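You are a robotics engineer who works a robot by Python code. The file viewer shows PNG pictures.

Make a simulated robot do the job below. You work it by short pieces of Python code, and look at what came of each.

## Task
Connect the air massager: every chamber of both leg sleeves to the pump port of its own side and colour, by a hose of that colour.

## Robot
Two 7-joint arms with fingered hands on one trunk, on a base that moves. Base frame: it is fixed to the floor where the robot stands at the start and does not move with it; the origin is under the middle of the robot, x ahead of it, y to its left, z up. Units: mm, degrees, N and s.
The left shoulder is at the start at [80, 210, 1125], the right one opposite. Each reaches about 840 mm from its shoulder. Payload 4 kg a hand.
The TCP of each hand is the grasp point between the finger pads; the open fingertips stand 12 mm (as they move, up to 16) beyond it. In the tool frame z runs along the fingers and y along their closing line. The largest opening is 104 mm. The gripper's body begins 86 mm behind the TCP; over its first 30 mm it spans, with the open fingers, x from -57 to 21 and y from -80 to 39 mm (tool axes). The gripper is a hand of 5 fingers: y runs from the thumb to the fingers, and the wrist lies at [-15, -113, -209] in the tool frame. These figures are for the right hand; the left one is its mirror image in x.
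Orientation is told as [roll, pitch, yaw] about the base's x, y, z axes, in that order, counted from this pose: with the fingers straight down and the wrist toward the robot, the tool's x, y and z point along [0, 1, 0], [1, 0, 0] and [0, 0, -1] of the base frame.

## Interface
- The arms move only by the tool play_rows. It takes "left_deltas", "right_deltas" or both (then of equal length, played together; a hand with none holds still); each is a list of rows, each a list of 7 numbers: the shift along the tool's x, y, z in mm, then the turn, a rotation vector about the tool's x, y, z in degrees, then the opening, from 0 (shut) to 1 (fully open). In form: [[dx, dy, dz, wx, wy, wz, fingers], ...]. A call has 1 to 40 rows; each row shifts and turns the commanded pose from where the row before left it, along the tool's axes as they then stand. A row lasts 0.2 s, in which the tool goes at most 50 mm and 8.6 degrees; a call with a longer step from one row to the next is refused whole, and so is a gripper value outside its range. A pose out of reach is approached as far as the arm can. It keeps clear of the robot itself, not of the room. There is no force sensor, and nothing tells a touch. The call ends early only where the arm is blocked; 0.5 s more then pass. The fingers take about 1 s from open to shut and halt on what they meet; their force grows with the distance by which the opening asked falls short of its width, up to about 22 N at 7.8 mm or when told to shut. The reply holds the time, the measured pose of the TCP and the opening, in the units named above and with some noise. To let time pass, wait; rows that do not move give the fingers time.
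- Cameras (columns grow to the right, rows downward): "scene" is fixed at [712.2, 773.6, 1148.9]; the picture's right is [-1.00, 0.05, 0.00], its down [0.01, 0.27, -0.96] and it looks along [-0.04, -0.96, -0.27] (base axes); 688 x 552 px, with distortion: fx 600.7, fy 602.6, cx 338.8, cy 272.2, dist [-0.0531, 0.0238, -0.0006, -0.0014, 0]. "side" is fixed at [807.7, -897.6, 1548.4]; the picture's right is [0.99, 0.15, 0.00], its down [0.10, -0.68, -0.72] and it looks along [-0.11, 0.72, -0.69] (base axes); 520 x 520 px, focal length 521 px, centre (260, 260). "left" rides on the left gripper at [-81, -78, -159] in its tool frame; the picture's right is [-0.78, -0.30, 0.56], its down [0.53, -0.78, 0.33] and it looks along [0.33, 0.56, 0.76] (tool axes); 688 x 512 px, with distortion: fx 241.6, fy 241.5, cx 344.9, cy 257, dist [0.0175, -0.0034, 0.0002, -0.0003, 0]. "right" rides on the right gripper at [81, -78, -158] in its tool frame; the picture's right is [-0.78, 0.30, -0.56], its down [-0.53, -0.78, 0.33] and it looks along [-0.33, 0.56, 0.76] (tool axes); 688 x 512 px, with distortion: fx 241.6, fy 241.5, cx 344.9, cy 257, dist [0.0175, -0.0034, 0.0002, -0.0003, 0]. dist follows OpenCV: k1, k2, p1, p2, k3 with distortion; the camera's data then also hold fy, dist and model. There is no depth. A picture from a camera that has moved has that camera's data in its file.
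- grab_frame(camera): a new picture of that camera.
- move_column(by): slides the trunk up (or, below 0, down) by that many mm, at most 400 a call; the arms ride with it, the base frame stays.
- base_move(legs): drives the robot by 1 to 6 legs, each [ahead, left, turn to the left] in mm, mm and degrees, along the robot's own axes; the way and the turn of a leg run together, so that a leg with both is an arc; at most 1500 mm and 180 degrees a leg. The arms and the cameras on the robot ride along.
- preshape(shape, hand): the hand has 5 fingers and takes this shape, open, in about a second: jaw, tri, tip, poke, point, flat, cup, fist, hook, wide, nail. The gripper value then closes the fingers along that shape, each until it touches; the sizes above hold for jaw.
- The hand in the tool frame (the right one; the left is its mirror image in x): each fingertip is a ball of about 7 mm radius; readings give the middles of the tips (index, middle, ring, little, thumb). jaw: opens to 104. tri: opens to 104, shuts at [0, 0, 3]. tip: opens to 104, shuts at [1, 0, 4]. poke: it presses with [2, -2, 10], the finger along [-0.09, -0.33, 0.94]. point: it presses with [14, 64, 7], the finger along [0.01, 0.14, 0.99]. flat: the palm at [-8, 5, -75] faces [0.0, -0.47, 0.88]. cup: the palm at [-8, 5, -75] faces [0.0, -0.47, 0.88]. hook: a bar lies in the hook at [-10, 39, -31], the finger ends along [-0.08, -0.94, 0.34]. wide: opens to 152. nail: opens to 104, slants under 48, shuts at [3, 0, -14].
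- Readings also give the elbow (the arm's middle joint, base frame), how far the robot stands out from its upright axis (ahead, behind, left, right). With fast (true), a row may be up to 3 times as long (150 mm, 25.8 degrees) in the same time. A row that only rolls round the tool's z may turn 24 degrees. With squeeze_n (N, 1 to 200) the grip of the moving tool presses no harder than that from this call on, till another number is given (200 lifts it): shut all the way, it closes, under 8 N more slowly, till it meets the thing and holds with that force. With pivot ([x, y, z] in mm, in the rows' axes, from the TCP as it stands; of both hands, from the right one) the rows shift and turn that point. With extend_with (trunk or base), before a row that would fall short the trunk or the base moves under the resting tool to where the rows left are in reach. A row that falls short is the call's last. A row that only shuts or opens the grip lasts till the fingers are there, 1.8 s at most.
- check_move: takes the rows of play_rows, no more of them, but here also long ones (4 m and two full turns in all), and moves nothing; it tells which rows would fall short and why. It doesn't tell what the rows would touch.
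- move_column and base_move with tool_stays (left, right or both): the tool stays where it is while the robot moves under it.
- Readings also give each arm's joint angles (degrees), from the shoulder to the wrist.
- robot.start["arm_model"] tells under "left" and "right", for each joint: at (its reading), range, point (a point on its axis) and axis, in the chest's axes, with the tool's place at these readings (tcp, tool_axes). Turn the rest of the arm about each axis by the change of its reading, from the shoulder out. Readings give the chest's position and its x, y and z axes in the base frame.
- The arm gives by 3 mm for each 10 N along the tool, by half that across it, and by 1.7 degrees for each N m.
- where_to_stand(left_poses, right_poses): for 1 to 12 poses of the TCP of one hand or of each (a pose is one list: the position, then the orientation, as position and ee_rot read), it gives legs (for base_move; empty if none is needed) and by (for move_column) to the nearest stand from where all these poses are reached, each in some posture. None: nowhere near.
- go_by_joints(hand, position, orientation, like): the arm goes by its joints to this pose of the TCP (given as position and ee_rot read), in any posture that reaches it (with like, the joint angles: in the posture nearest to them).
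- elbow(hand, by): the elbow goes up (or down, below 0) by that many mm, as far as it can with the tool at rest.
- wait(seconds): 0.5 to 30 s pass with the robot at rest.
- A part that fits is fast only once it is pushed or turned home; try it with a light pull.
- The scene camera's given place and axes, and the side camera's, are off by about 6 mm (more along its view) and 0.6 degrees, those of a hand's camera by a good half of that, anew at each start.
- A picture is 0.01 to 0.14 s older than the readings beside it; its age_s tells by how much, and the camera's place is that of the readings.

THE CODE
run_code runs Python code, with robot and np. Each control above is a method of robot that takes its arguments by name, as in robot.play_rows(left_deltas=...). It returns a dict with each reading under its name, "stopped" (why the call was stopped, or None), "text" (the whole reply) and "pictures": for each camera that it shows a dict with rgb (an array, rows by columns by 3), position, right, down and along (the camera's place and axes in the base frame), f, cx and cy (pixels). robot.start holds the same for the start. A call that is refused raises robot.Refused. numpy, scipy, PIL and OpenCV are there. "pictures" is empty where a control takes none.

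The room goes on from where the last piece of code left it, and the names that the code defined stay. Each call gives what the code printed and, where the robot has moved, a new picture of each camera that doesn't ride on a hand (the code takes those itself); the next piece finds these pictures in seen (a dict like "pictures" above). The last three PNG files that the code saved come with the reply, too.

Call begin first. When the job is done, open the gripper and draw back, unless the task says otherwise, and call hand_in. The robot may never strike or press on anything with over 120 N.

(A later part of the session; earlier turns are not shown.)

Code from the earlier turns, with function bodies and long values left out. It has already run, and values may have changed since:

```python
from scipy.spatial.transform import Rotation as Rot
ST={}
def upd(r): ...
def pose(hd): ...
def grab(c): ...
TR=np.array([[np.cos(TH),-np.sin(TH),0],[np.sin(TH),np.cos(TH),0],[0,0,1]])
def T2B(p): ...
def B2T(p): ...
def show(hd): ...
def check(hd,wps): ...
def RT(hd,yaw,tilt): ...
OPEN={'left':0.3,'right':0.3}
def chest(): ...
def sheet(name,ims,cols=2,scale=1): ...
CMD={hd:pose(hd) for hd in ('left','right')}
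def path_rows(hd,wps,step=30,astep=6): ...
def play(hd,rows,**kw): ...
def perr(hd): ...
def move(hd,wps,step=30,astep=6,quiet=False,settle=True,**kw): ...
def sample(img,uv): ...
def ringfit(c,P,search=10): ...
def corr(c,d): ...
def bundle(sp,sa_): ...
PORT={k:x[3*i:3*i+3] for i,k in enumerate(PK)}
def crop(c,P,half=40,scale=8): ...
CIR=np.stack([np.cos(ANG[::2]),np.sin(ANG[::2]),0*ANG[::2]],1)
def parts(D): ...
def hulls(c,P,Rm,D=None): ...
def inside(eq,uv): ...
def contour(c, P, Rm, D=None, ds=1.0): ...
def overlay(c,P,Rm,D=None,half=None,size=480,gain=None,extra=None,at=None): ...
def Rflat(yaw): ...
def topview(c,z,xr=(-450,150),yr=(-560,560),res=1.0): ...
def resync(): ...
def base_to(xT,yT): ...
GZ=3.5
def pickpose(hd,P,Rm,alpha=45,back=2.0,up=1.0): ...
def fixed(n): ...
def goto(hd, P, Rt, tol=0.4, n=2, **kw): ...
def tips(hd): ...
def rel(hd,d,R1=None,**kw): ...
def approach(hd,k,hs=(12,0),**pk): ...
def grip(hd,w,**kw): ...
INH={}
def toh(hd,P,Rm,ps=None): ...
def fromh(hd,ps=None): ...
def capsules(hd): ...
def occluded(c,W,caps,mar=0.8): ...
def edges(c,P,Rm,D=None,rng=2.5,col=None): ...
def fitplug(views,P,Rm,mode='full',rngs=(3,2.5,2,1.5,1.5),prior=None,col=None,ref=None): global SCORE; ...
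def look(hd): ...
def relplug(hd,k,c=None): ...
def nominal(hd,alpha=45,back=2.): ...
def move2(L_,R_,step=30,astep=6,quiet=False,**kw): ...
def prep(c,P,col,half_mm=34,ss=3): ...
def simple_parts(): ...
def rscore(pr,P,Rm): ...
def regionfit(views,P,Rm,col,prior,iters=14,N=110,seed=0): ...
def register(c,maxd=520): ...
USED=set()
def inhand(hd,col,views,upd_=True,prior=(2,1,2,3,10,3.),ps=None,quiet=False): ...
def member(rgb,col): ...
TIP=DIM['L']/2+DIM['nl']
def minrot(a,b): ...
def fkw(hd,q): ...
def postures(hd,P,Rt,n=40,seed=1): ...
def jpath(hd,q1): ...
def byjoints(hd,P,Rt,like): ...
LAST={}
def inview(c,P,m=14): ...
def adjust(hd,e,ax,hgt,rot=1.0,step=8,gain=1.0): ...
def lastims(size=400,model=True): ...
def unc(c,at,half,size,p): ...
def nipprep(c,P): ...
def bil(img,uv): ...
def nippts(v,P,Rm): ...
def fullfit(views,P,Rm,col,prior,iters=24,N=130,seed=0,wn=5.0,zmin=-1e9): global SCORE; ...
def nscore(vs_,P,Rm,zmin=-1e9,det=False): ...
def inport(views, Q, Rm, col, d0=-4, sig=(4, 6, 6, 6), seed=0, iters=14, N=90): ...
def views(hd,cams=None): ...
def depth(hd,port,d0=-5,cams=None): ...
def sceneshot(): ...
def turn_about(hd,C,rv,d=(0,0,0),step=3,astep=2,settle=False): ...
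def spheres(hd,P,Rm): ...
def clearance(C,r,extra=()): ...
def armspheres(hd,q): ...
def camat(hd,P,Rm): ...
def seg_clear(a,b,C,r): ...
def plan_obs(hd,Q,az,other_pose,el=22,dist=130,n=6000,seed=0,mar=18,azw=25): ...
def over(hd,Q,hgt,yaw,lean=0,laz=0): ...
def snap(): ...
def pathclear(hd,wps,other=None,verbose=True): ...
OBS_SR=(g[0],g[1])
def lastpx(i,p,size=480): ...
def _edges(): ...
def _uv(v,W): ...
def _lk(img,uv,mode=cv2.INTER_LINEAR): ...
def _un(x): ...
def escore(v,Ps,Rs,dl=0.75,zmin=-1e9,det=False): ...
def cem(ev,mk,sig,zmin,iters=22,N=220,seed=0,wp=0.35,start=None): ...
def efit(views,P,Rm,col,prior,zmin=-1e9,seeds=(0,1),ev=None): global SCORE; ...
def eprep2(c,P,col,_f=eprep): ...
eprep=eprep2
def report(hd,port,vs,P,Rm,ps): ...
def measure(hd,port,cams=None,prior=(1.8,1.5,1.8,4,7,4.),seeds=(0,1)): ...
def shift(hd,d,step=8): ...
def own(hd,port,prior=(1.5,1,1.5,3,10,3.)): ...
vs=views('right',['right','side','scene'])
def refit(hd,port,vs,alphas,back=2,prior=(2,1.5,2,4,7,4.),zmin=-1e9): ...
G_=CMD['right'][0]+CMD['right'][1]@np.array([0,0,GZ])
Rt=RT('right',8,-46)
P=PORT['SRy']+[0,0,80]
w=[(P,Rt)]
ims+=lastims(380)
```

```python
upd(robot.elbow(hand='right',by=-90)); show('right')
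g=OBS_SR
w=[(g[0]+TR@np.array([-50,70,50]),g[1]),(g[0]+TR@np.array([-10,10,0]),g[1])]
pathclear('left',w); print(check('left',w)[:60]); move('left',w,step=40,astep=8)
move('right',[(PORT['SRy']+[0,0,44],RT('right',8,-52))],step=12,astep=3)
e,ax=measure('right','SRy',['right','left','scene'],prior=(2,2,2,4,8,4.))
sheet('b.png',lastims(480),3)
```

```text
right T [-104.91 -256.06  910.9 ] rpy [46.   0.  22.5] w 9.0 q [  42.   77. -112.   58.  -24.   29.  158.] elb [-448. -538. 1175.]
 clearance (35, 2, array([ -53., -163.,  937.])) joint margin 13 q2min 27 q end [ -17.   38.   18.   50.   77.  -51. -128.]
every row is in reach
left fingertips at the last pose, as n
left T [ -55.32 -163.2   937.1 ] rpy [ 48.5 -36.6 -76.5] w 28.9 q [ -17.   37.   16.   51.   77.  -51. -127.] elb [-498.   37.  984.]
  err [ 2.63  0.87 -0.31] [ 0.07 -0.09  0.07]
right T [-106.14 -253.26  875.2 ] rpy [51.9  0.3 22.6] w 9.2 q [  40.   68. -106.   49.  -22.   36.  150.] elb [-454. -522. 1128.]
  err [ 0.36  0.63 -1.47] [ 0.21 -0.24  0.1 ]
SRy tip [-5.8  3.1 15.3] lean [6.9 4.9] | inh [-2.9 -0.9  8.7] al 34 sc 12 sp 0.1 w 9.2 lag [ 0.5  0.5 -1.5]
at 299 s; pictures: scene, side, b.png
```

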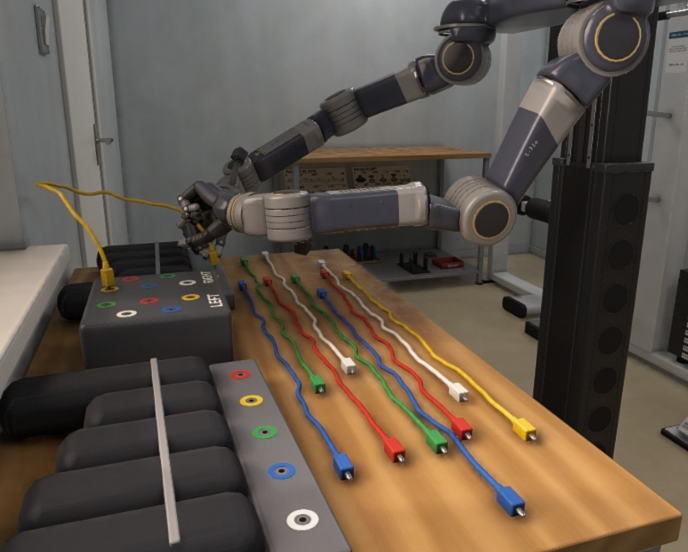

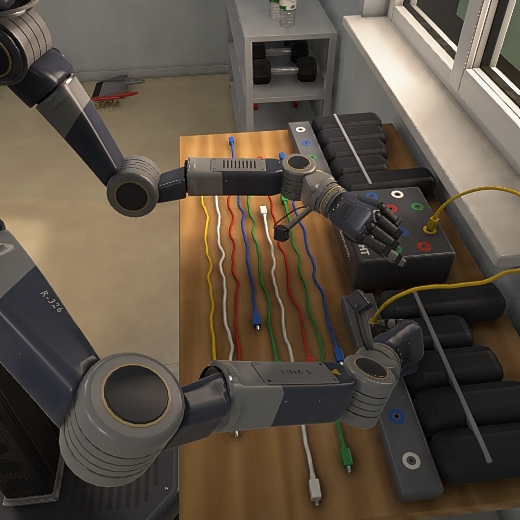

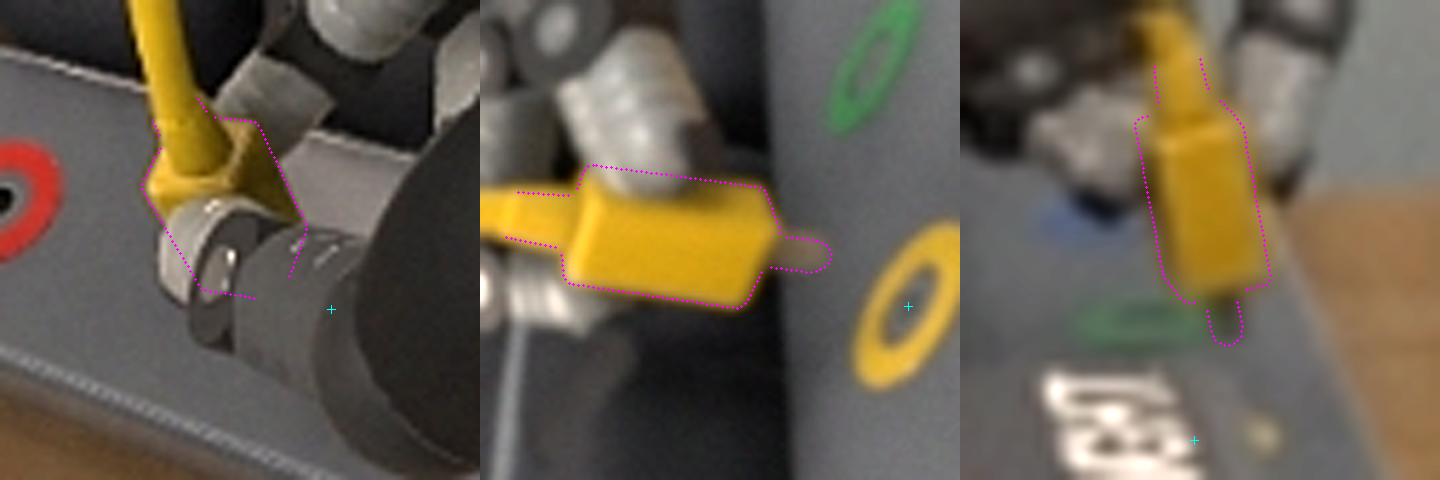

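```python
def adjust(hd,e,ax,hgt,rot=1.0,step=8,gain=1.0):
    a,b=INH[hd]; P,Rm=CMD[hd]; tipc=P+Rm@(a+TIP*b[:,2])
    dR=Rot.from_rotvec(rot*Rot.from_matrix(minrot(ax,np.array([0,0,-1.]))).as_rotvec()).as_matrix()
    d=np.array([-gain*e[0],-gain*e[1],hgt-e[2]])
    play(hd,path_rows(hd,[(tipc+dR@(P-tipc)+d,dR@Rm)],step,3)+[[0,0,0,0,0,0,OPEN[hd]]]*2)
adjust('right',e,ax,8,rot=0.85)
e,ax=measure('right','SRy',['right','left']); adjust('right',e,ax,3,rot=0)
e,ax=measure('right','SRy'); show('right')
sheet('b.png',lastims(480),2)
```

```text
SRy tip [-0.  -1.   7.9] lean [1.8 0.3] | inh [-2.6 -3.2 10.8] al 34 sc 8 sp 0.0 w 9.4 lag [-1.2  3.2 -2.1]
SRy tip [-0.7  0.3  3.5] lean [1.7 0.3] | inh [-1.5 -1.9  9.9] al 34 sc 10 sp 0.0 w 9.4 lag [ 0.   3.2 -2.1]
right T [-102.9  -260.21  863.7 ] rpy [55.5 -6.4 22.5] w 9.4 q [ 40.  60. -98.  43. -20.  40. 137.] elb [-470. -514. 1088.]
at 301 s; pictures: scene, side, b.png
```

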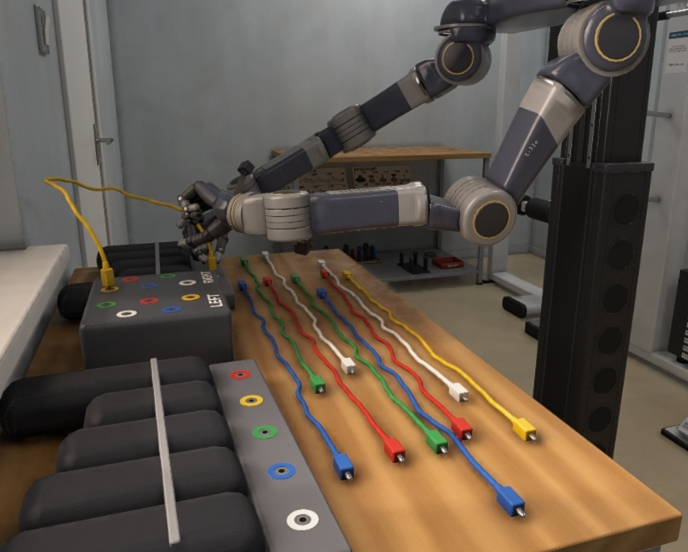

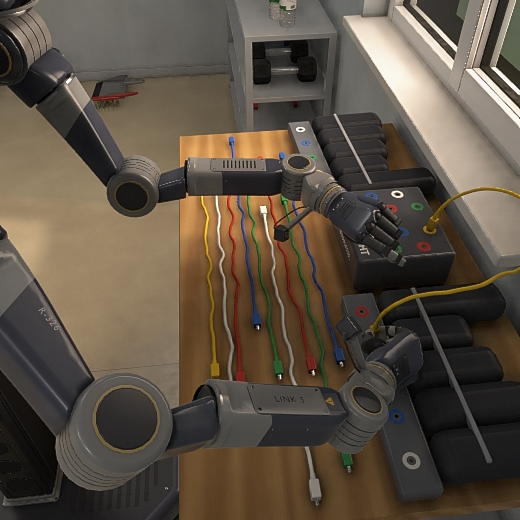

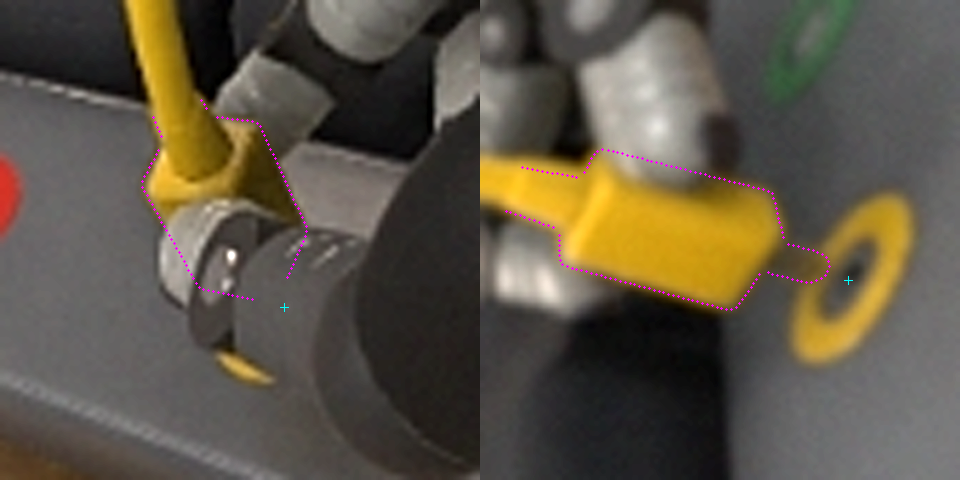

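```python
z0=CMD['right'][0][2]-e[2]
adjust('right',e,ax,-1,rot=0,step=3); ims=[]
for i in range(6):
    print('cmd tip z %.1f'%(CMD['right'][0][2]-z0),end=' '); e,ax=measure('right','SRy',seeds=(0,))
    ims.append(overlay(LAST['views'][1],LAST['P'],LAST['R'],size=400,at=PORT['SRy']+[0,0,12]))
    if (CMD['right'][0][2]-z0)-e[2]<-4 or i==5: break
    shift('right',(0,0,-2.2))
sheet('b.png',ims,3)
```

```text
cmd tip z -1.0 SRy tip [ 8.5  0.4 -0.8] lean [-16.5  -4.5] | inh [-4.  -1.8  9.3] al 37 sc -1 sp 0.0 w 7.8 lag [ 0.1  2.2 -2.7]
cmd tip z -3.2 SRy tip [ 6.9 -3.5 -2.8] lean [-8.5  6. ] | inh [-2.7 -0.2  9.5] al 28 sc -7 sp 0.0 w 7.6 lag [ 0.8  2.5 -3. ]
cmd tip z -5.4 SRy tip [ 3.6  0.5 -1.4] lean [-4.6 -2.6] | inh [-2.4 -0.5  8.9] al 37 sc 4 sp 0.0 w 6.8 lag [ 0.9  2.7 -5.1]
cmd tip z -7.6 SRy tip [ 0.1  5.5 -1.3] lean [  1.9 -12.1] | inh [-1.7 -1.9  8.7] al 47 sc 7 sp 0.0 w 7.4 lag [ 0.3  1.7 -7. ]
at 311 s; pictures: scene, side, b.png
```

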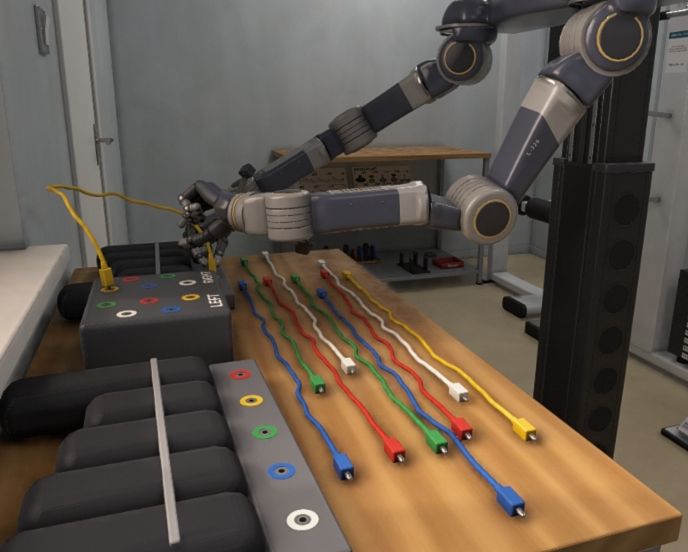

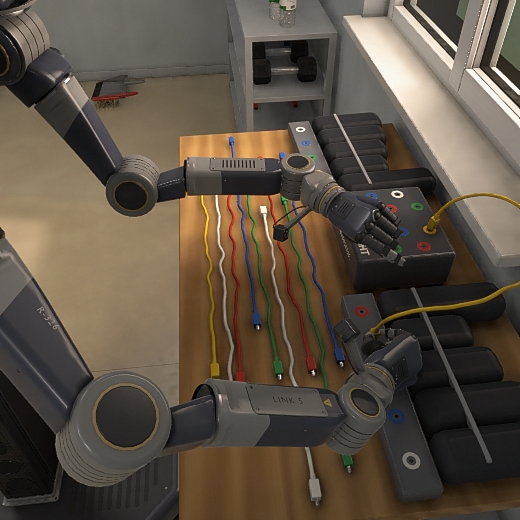

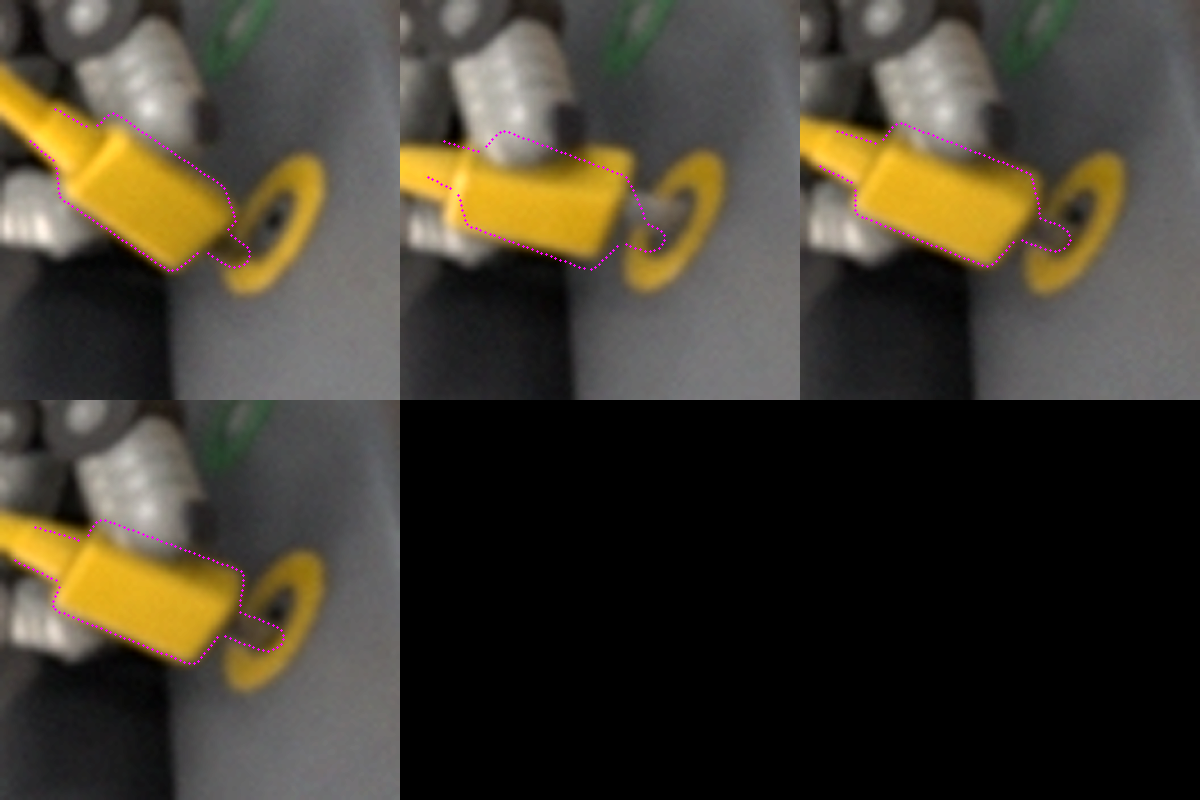

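```python
shift('right',(0,0,11),step=5); ims=[]
for i in range(4):
    l=look('left'); rr=look('right'); print(ST['right_fingertips'][0],ST['right_fingertips'][4])
    ims+=[overlay(l,None,None,size=380,at=PORT['SRy']+[0,0,20]),overlay(rr,None,None,size=380,at=PORT['SRy']+[0,0,28])]
    upd(robot.wait(seconds=0.5))
sheet('b.png',ims[0::2]+ims[1::2],4)
```

```text
[2.4, 10.1, 4.3] [-2.4, -11.0, 3.5]
[2.4, 10.1, 4.3] [1.9, -10.8, 2.9]
[2.4, 10.1, 4.3] [1.9, -10.8, 2.9]
[2.4, 10.1, 4.3] [1.9, -10.8, 2.9]
at 316 s; pictures: scene, side, b.png
```

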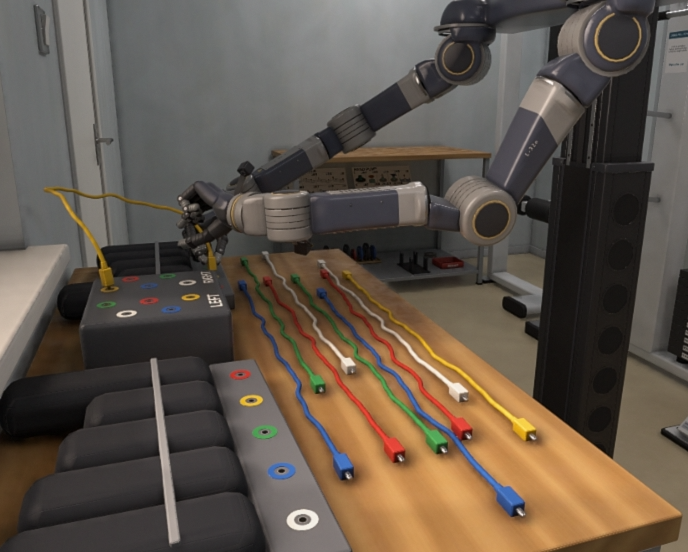

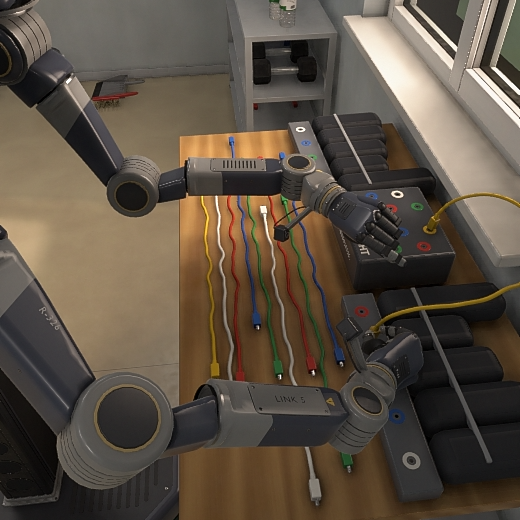

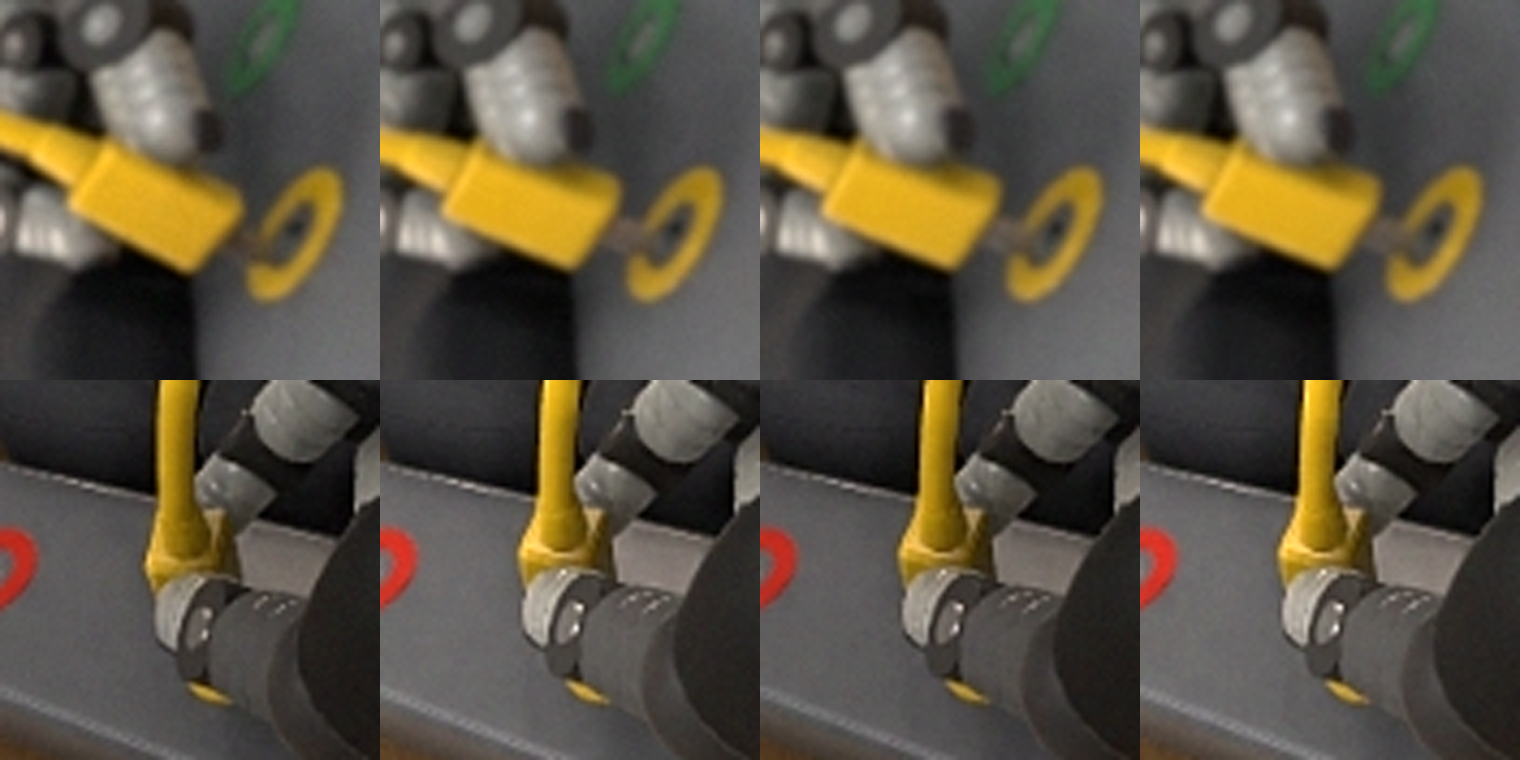

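```python
vs=views('right',['right','left']); e,ax=refit('right','SRy',vs,(40,52,62),back=6,zmin=829.4); ims=lastims(400)
adjust('right',e,ax,5,rot=1); print(ST['right_fingertips'][0],ST['right_fingertips'][4])
e,ax=measure('right','SRy',prior=(2,2,2,8,8,4)); ims+=lastims(400);print(ST['right_fingertips'][0],ST['right_fingertips'][4])
sheet('b.png',ims,4)
```

```text
[(6, 52), (5, 62), (5, 40)]
SRy tip [0.  6.8 3.8] lean [  0.5 -14.4] | inh [-0.7 -0.3 10.1] al 49 sc 6 sp 0.0 w 8.6 lag [ 1.6  2.2 -0.9]
[2.4, 10.1, 4.3] [1.2, -11.3, 2.5]
SRy tip [ 0.2 -0.4  4.3] lean [2.3 0.3] | inh [-2.3 -1.3 11. ] al 49 sc 6 sp 0.1 w 8.9 lag [ 0.2  2.1 -1.8]
[2.4, 10.1, 4.3] [1.2, -11.3, 2.5]
at 318 s; pictures: scene, side, b.png
```

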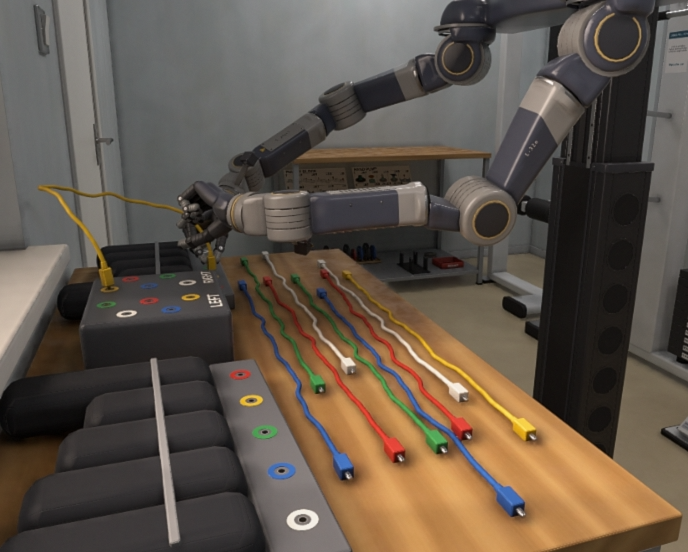

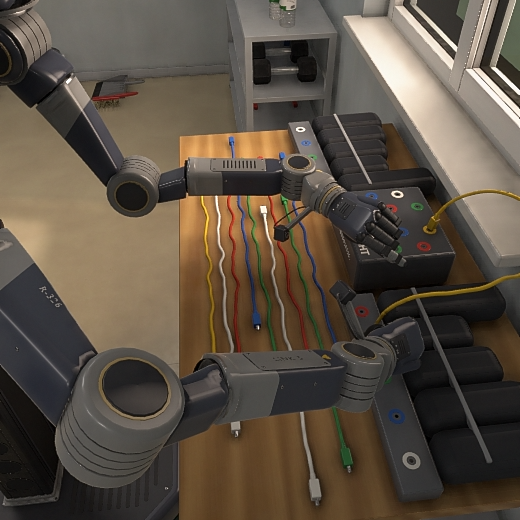

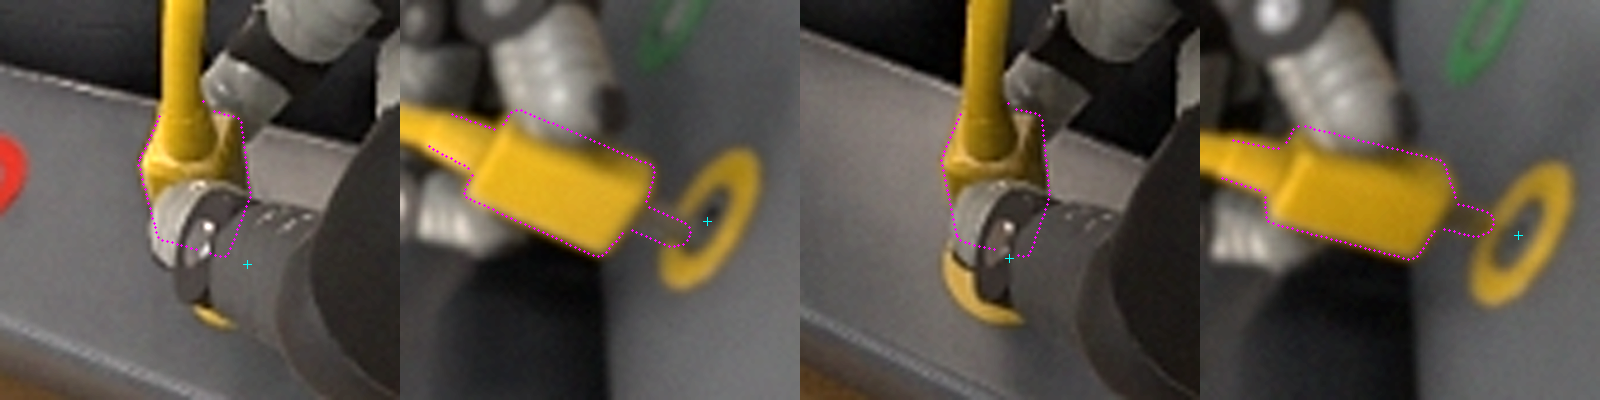

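```python
z0=CMD['right'][0][2]-e[2]
adjust('right',e,ax,-2,rot=0,step=3); ims=[]
for i in range(6):
    print('cmd tip z %.1f'%(CMD['right'][0][2]-z0),ST['right_fingertips'][0],ST['right_fingertips'][4],end=' '); e,ax=measure('right','SRy',seeds=(0,),prior=(1.5,1.5,1.5,5,5,4))
    ims.append(overlay(LAST['views'][1],LAST['P'],LAST['R'],size=400,at=PORT['SRy']+[0,0,12]))
    if (CMD['right'][0][2]-z0)-e[2]<-4 or i==5 or np.hypot(*e[:2])>2.5: break
    shift('right',(0,0,-2.2))
sheet('b.png',ims,3)
```

```text
cmd tip z -2.0 [2.4, 10.1, 4.3] [1.1, -11.1, 3.1] SRy tip [-1.3  2.  -1. ] lean [ 4.5 -1. ] | inh [-0.4 -1.5 10. ] al 51 sc 8 sp 0.0 w 8.4 lag [ 0.   1.  -0.8]
cmd tip z -4.2 [1.1, 10.0, 3.9] [1.1, -11.1, 3.1] SRy tip [-0.3  0.  -1.8] lean [3.  0.8] | inh [ 0.3 -1.1 10.1] al 49 sc 6 sp 0.0 w 8.9 lag [ 0.3  3.  -1.6]
cmd tip z -6.4 [0.8, 11.1, 3.2] [1.3, -10.3, 1.5] SRy tip [-0.3 -0.7 -4. ] lean [3.8 3.3] | inh [1.7 0.4 8.9] al 46 sc 6 sp 0.0 w 9.1 lag [ 0.2  2.2 -0.8]
cmd tip z -8.6 [0.8, 11.1, 3.2] [1.3, -10.3, 1.5] SRy tip [ 0.4 -1.4 -3.8] lean [3.3 4.6] | inh [-0.1 -1.7  8.2] al 45 sc 5 sp 0.0 w 8.4 lag [-1.2  1.9 -2.7]
at 322 s; pictures: scene, side, b.png
```

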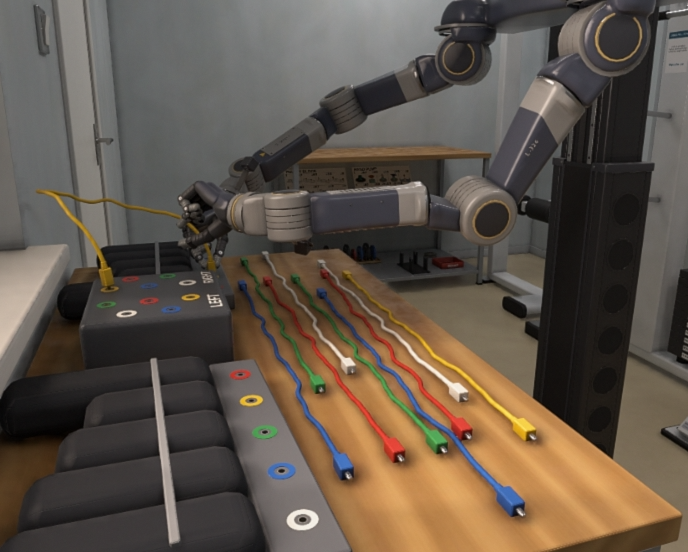

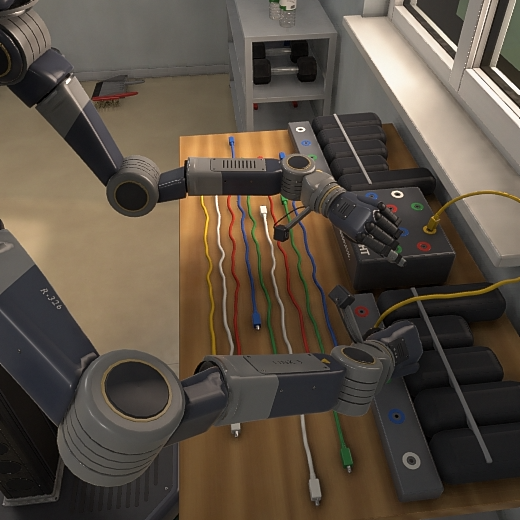

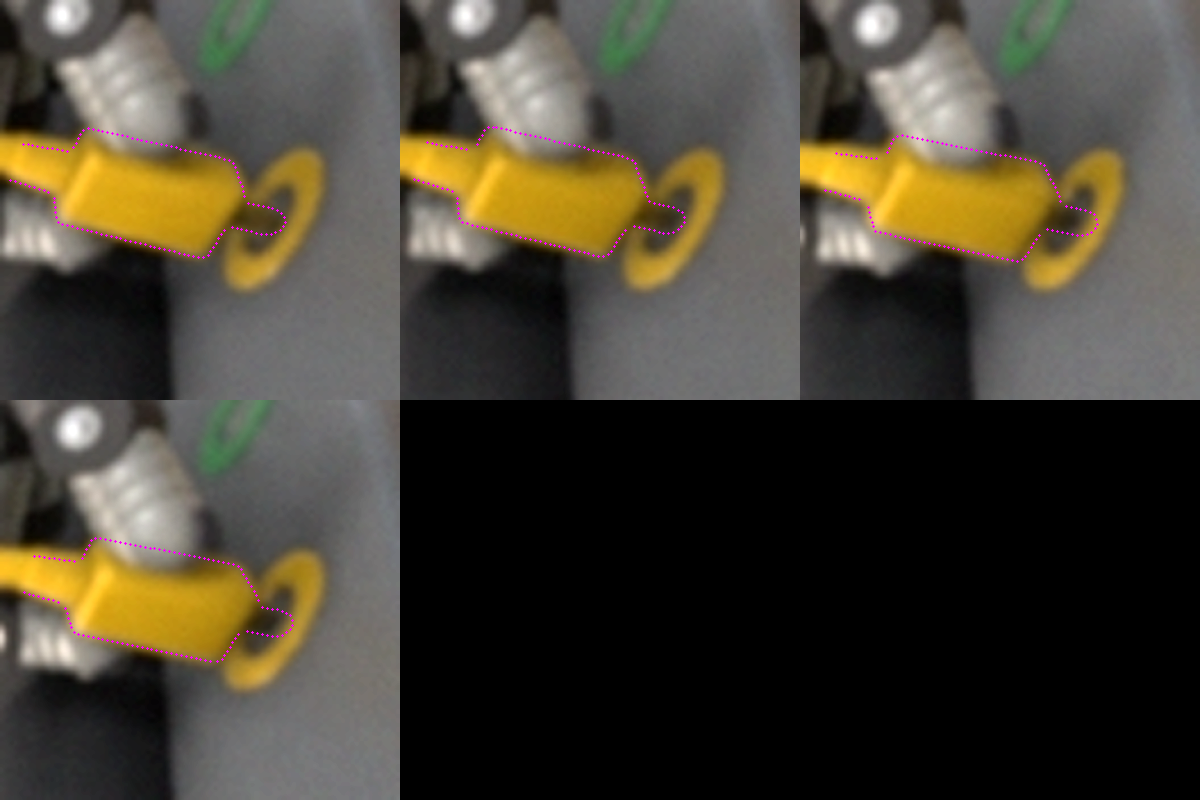

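```python
def inport(views,Q,Rm,col,d0=-4.5,sig=(3,5,5,5,.4,.4),seeds=(0,)):
    Rv=minrot(Rm[:,2],np.array([0,0,-1.]))@Rm; ev=[eprep(c,Q+[0,0,TIP+d0],col) for c in views]
    def mk(U):
        R_=Rv@Rot.from_rotvec(np.radians(U[:,1:4])).as_matrix(); return Q+np.c_[U[:,4:6],0*U[:,0]]+[0,0,-1.5]-(TIP+d0+U[:,:1]+1.5)*R_[:,:,2],R_
    sc_,P,R_,mu=max((cem(ev,mk,sig,Q[2]+0.2,iters=18,N=160,seed=s,wp=0.25) for s in seeds),key=lambda a:a[0])
    LAST['score']=sc_; return P,R_,d0+mu[0]
def depth(hd,port,d0=-4.5,cams=None):
    LAST['cams']=cams or LAST['cams']; vs=views(hd); ps=next((c.get('true') for c in vs if c['hand']==hd),None) or pose(hd)
    P,Rm,dp=inport(vs,PORT[port],LAST['R'],port[2],d0=d0); INH[hd]=toh(hd,P,Rm,ps)
    print('%s depth %.1f lean'%(port,dp),np.degrees(-(Rm[:,2]@TR)[:2]).round(1),'sc %.0f cmd z %.1f lag'%(LAST['score'],CMD[hd][0][2]),(perr(hd)[0]@TR).round(1),'inh',INH[hd][0].round(1),'w',ST[hd+'_width'])
    LAST.update(views=vs,P=P,R=Rm,port=port,dp=dp); return dp
ims=[]
for i in range(3):
    ax=LAST['R'][:,2]; shift('right',np.r_[20*ax[:2],-2.5],step=3); depth('right','SRy')
    ims.append(overlay(LAST['views'][1],LAST['P'],LAST['R'],size=400,at=PORT['SRy']+[0,0,12]))
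shift('right',(0,0,3))
sheet('b.png',ims,3)
```

```text
SRy depth -4.8 lean [ 4.2 -2.3] sc 6 cmd z 849.7 lag [-1.   2.  -3.9] inh [ 0.9 -0.8  8.5] w 9.0
SRy depth -6.2 lean [ 3.2 -4.4] sc 5 cmd z 847.2 lag [-1.1  5.3 -5.4] inh [0.8 0.2 9.5] w 8.9
SRy depth -9.1 lean [-2.7 -0.9] sc 5 cmd z 844.7 lag [-0.4  3.6 -3.8] inh [1.1 0.1 7.6] w 8.9
at 325 s; pictures: scene, side, b.png
```

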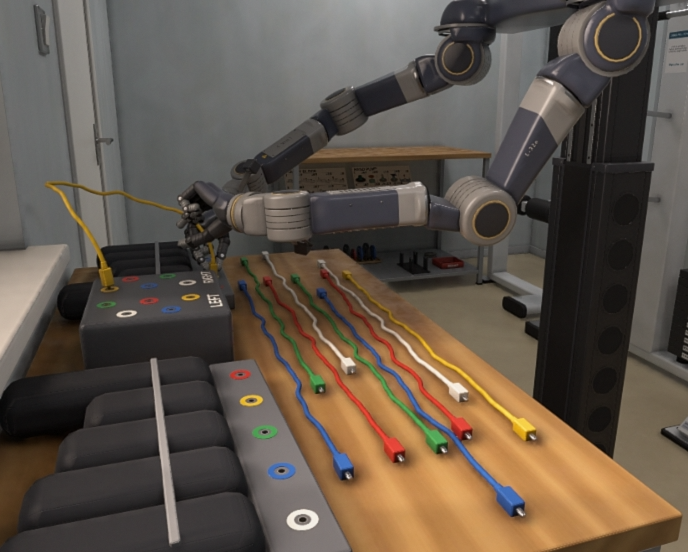

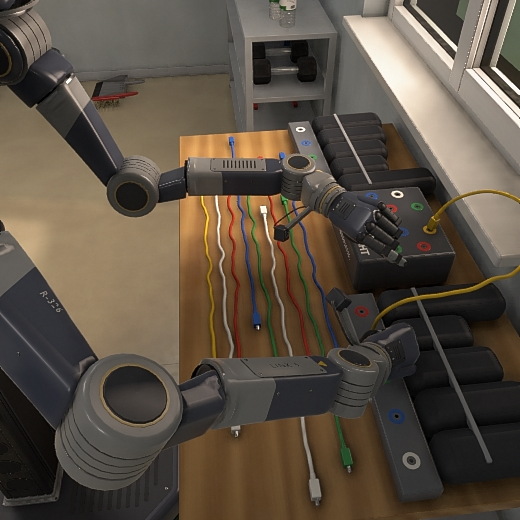

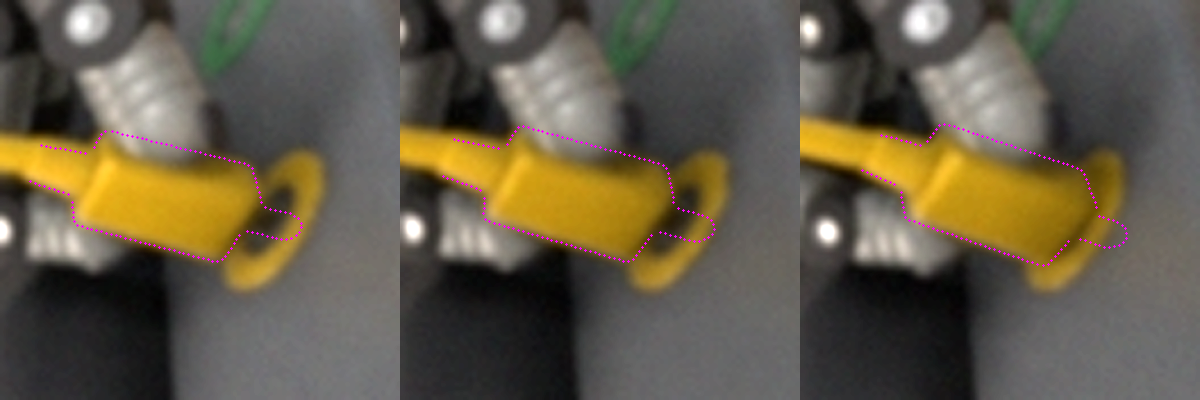

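```python
ims=[]
def obsim(i=1): return overlay(LAST['views'][i],LAST['P'],LAST['R'],size=400,at=PORT[LAST['port']]+[0,0,12])
shift('right',(0,0,-5.5),step=3); depth('right','SRy',-9); ims.append(obsim())
shift('right',(0,0,8),step=3); depth('right','SRy',-9)
shift('right',(0,0,2),step=3); depth('right','SRy',-9); ims.append(obsim())
shift('right',(0,0,-5),step=3)
grip('right',0.14); grip('right',0.27); depth('right','SRy',-9); ims.append(obsim())
sheet('b.png',ims,3)
```

```text
SRy depth -10.4 lean [-2.3 -2.8] sc 5 cmd z 842.2 lag [-0.8  3.5 -7.2] inh [ 0.2 -0.6  9.1] w 8.5
SRy depth -10.4 lean [-1.8 -1.6] sc 4 cmd z 850.2 lag [-1.3  4.4 -1.4] inh [-0.9 -0.2 11.3] w 8.4
SRy depth -9.5 lean [-1.2 -0.5] sc 6 cmd z 852.2 lag [-0.1  3.   1.3] inh [-0.1  0.8  9.6] w 8.2
SRy depth -8.3 lean [ 0.3 -1.4] sc 9 cmd z 847.2 lag [ 1.6  1.4 -2. ] inh [-0.5  2.2  5.9] w 29.8
at 331 s; pictures: scene, side, b.png
```

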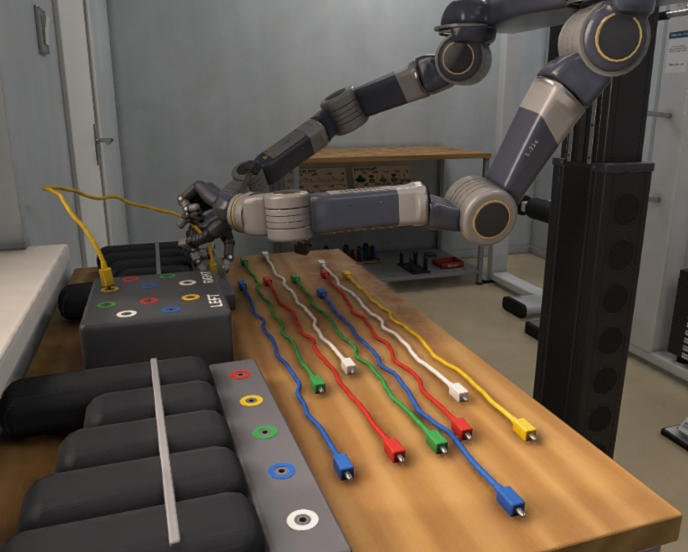

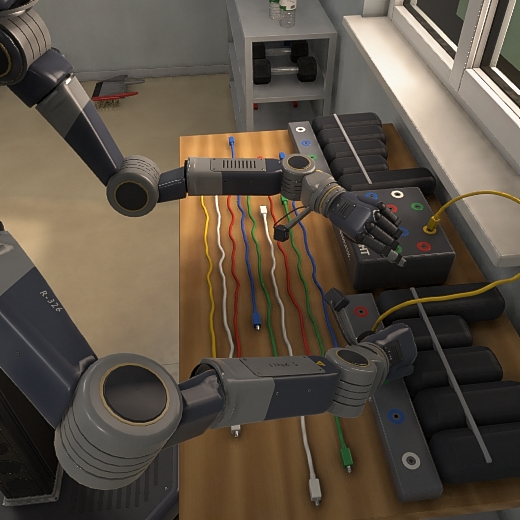

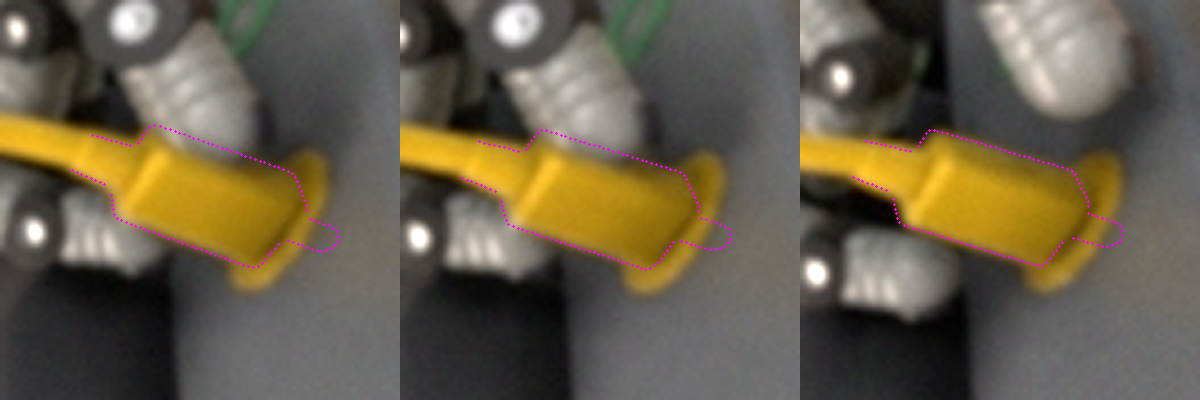

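```python
ims=[]
shift('right',(0,0,3)); grip('right',0.0); depth('right','SRy',-9)
shift('right',(0,0,-9),step=3); depth('right','SRy',-10); ims.append(obsim())
shift('right',(0,0,5),step=3)
grip('right',0.14); grip('right',0.27); upd(robot.wait(seconds=1)); depth('right','SRy',-10); ims.append(obsim())
sheet('b.png',ims+[obsim(0)],3)
```

```text
SRy depth -9.6 lean [-0.1 -4.4] sc 8 cmd z 850.2 lag [ 0.4  3.  -0.6] inh [-2.2  3.   8.1] w 11.6
SRy depth -10.0 lean [-1.3 -2. ] sc 5 cmd z 841.2 lag [-0.3  1.3 -6.6] inh [-1.4  1.4  6.2] w 11.9
  no rings for left
SRy depth -11.6 lean [9.9 4.4] sc -2 cmd z 846.2 lag [ 0.9  0.6 -1.2] inh [-3.3  6.1  6.4] w 27.9
at 339 s; pictures: scene, side, b.png
```

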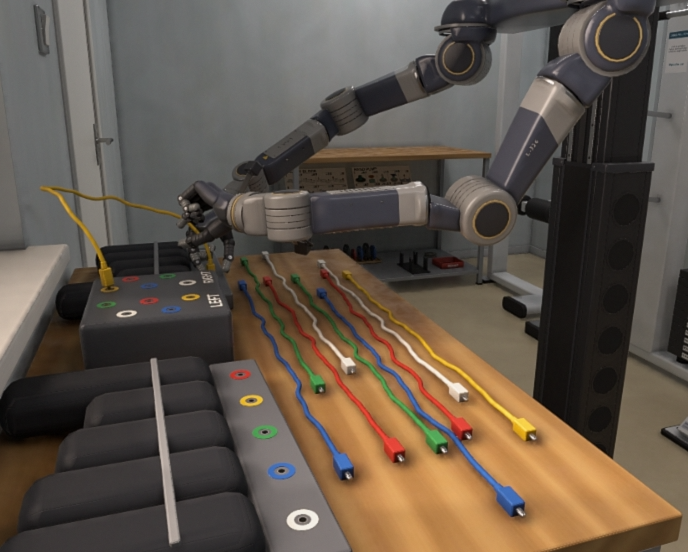

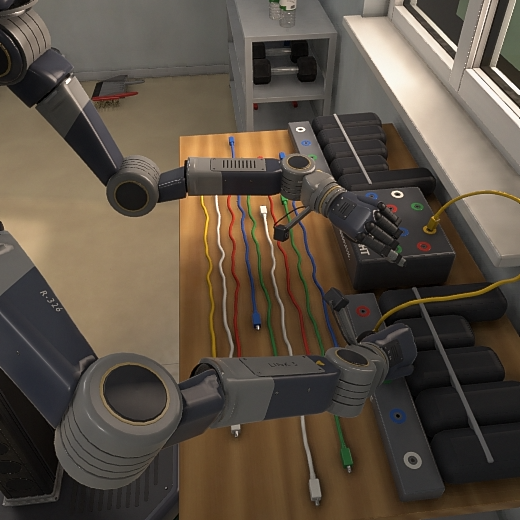

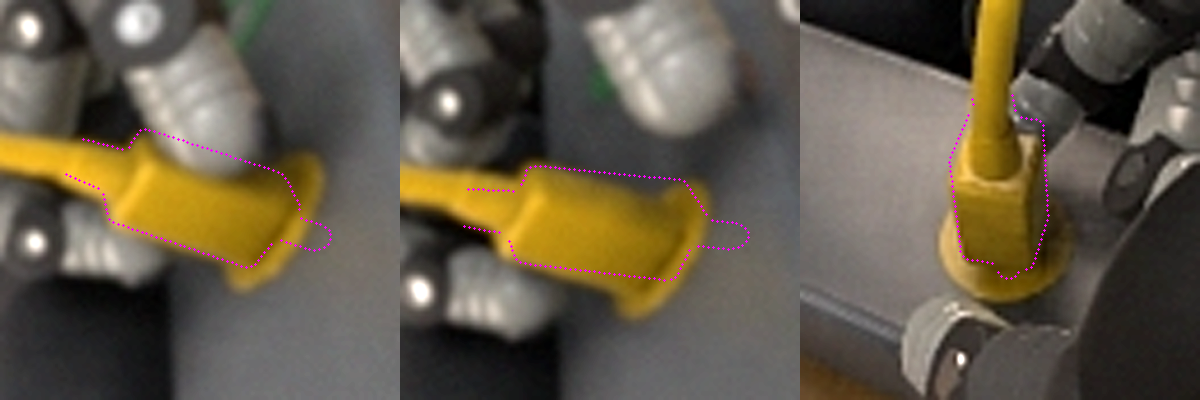

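```python
USED.add('SRy')
P,Rm=CMD['right']
move('right',[(P+TR@np.array([-3,-8,14]),None),(P+TR@np.array([-15,-45,45]),None),(T2B((-230,-380,980)),RT('right',-20,-40))],step=15,astep=5)
l,rr,a,b=look('left'),look('right'),look('scene'),look('side')
for c in (b,a,rr,l):
    out=[]
    for k,Q in PORT.items():
        if occluded(c,Q+14*CIR[::3],c['caps'],0).any(): continue
        f=ringfit(c,Q,search=7)
        if f is not None and f[1]<0.12 and f[2]>12: out.append('%s(%.1f,%.1f)'%(k,*((f[3]-Q)@TR)[:2]))
    print(c['hand'],' '.join(out))
sheet('c.png',[l['rgb'],rr['rgb']],2)
```

```text
right T [-231.12 -382.06  980.7 ] rpy [39.9  0.1 -5.3] w 29.9 q [  74.  103. -125.  108.   14.   -7.  138.] elb [-593. -613. 1313.]
  err [ 0.56  2.27 -0.7 ] [ 0.09 -0.11 -0.  ]
side SLw(0.1,0.0) PLw(-0.1,0.1) PLg(-0.0,-0.0) PRr(0.2,-0.1) SRr(2.9,0.3) SRg(2.5,0.7) SRb(2.5,0.2) SRw(2.3,0.2)
scene SLw(-0.1,0.0) SLb(0.1,0.0) SLg(0.1,-0.1) SLy(-0.0,-0.0) SLr(-0.0,-0.0) PLw(0.1,0.0) PLy(-0.1,0.1) PRw(-0.1,0.1)
right SRr(1.7,-0.5) SRg(1.6,-0.2)
left SRr(5.7,-0.6)
at 344 s; pictures: scene, side, c.png
```

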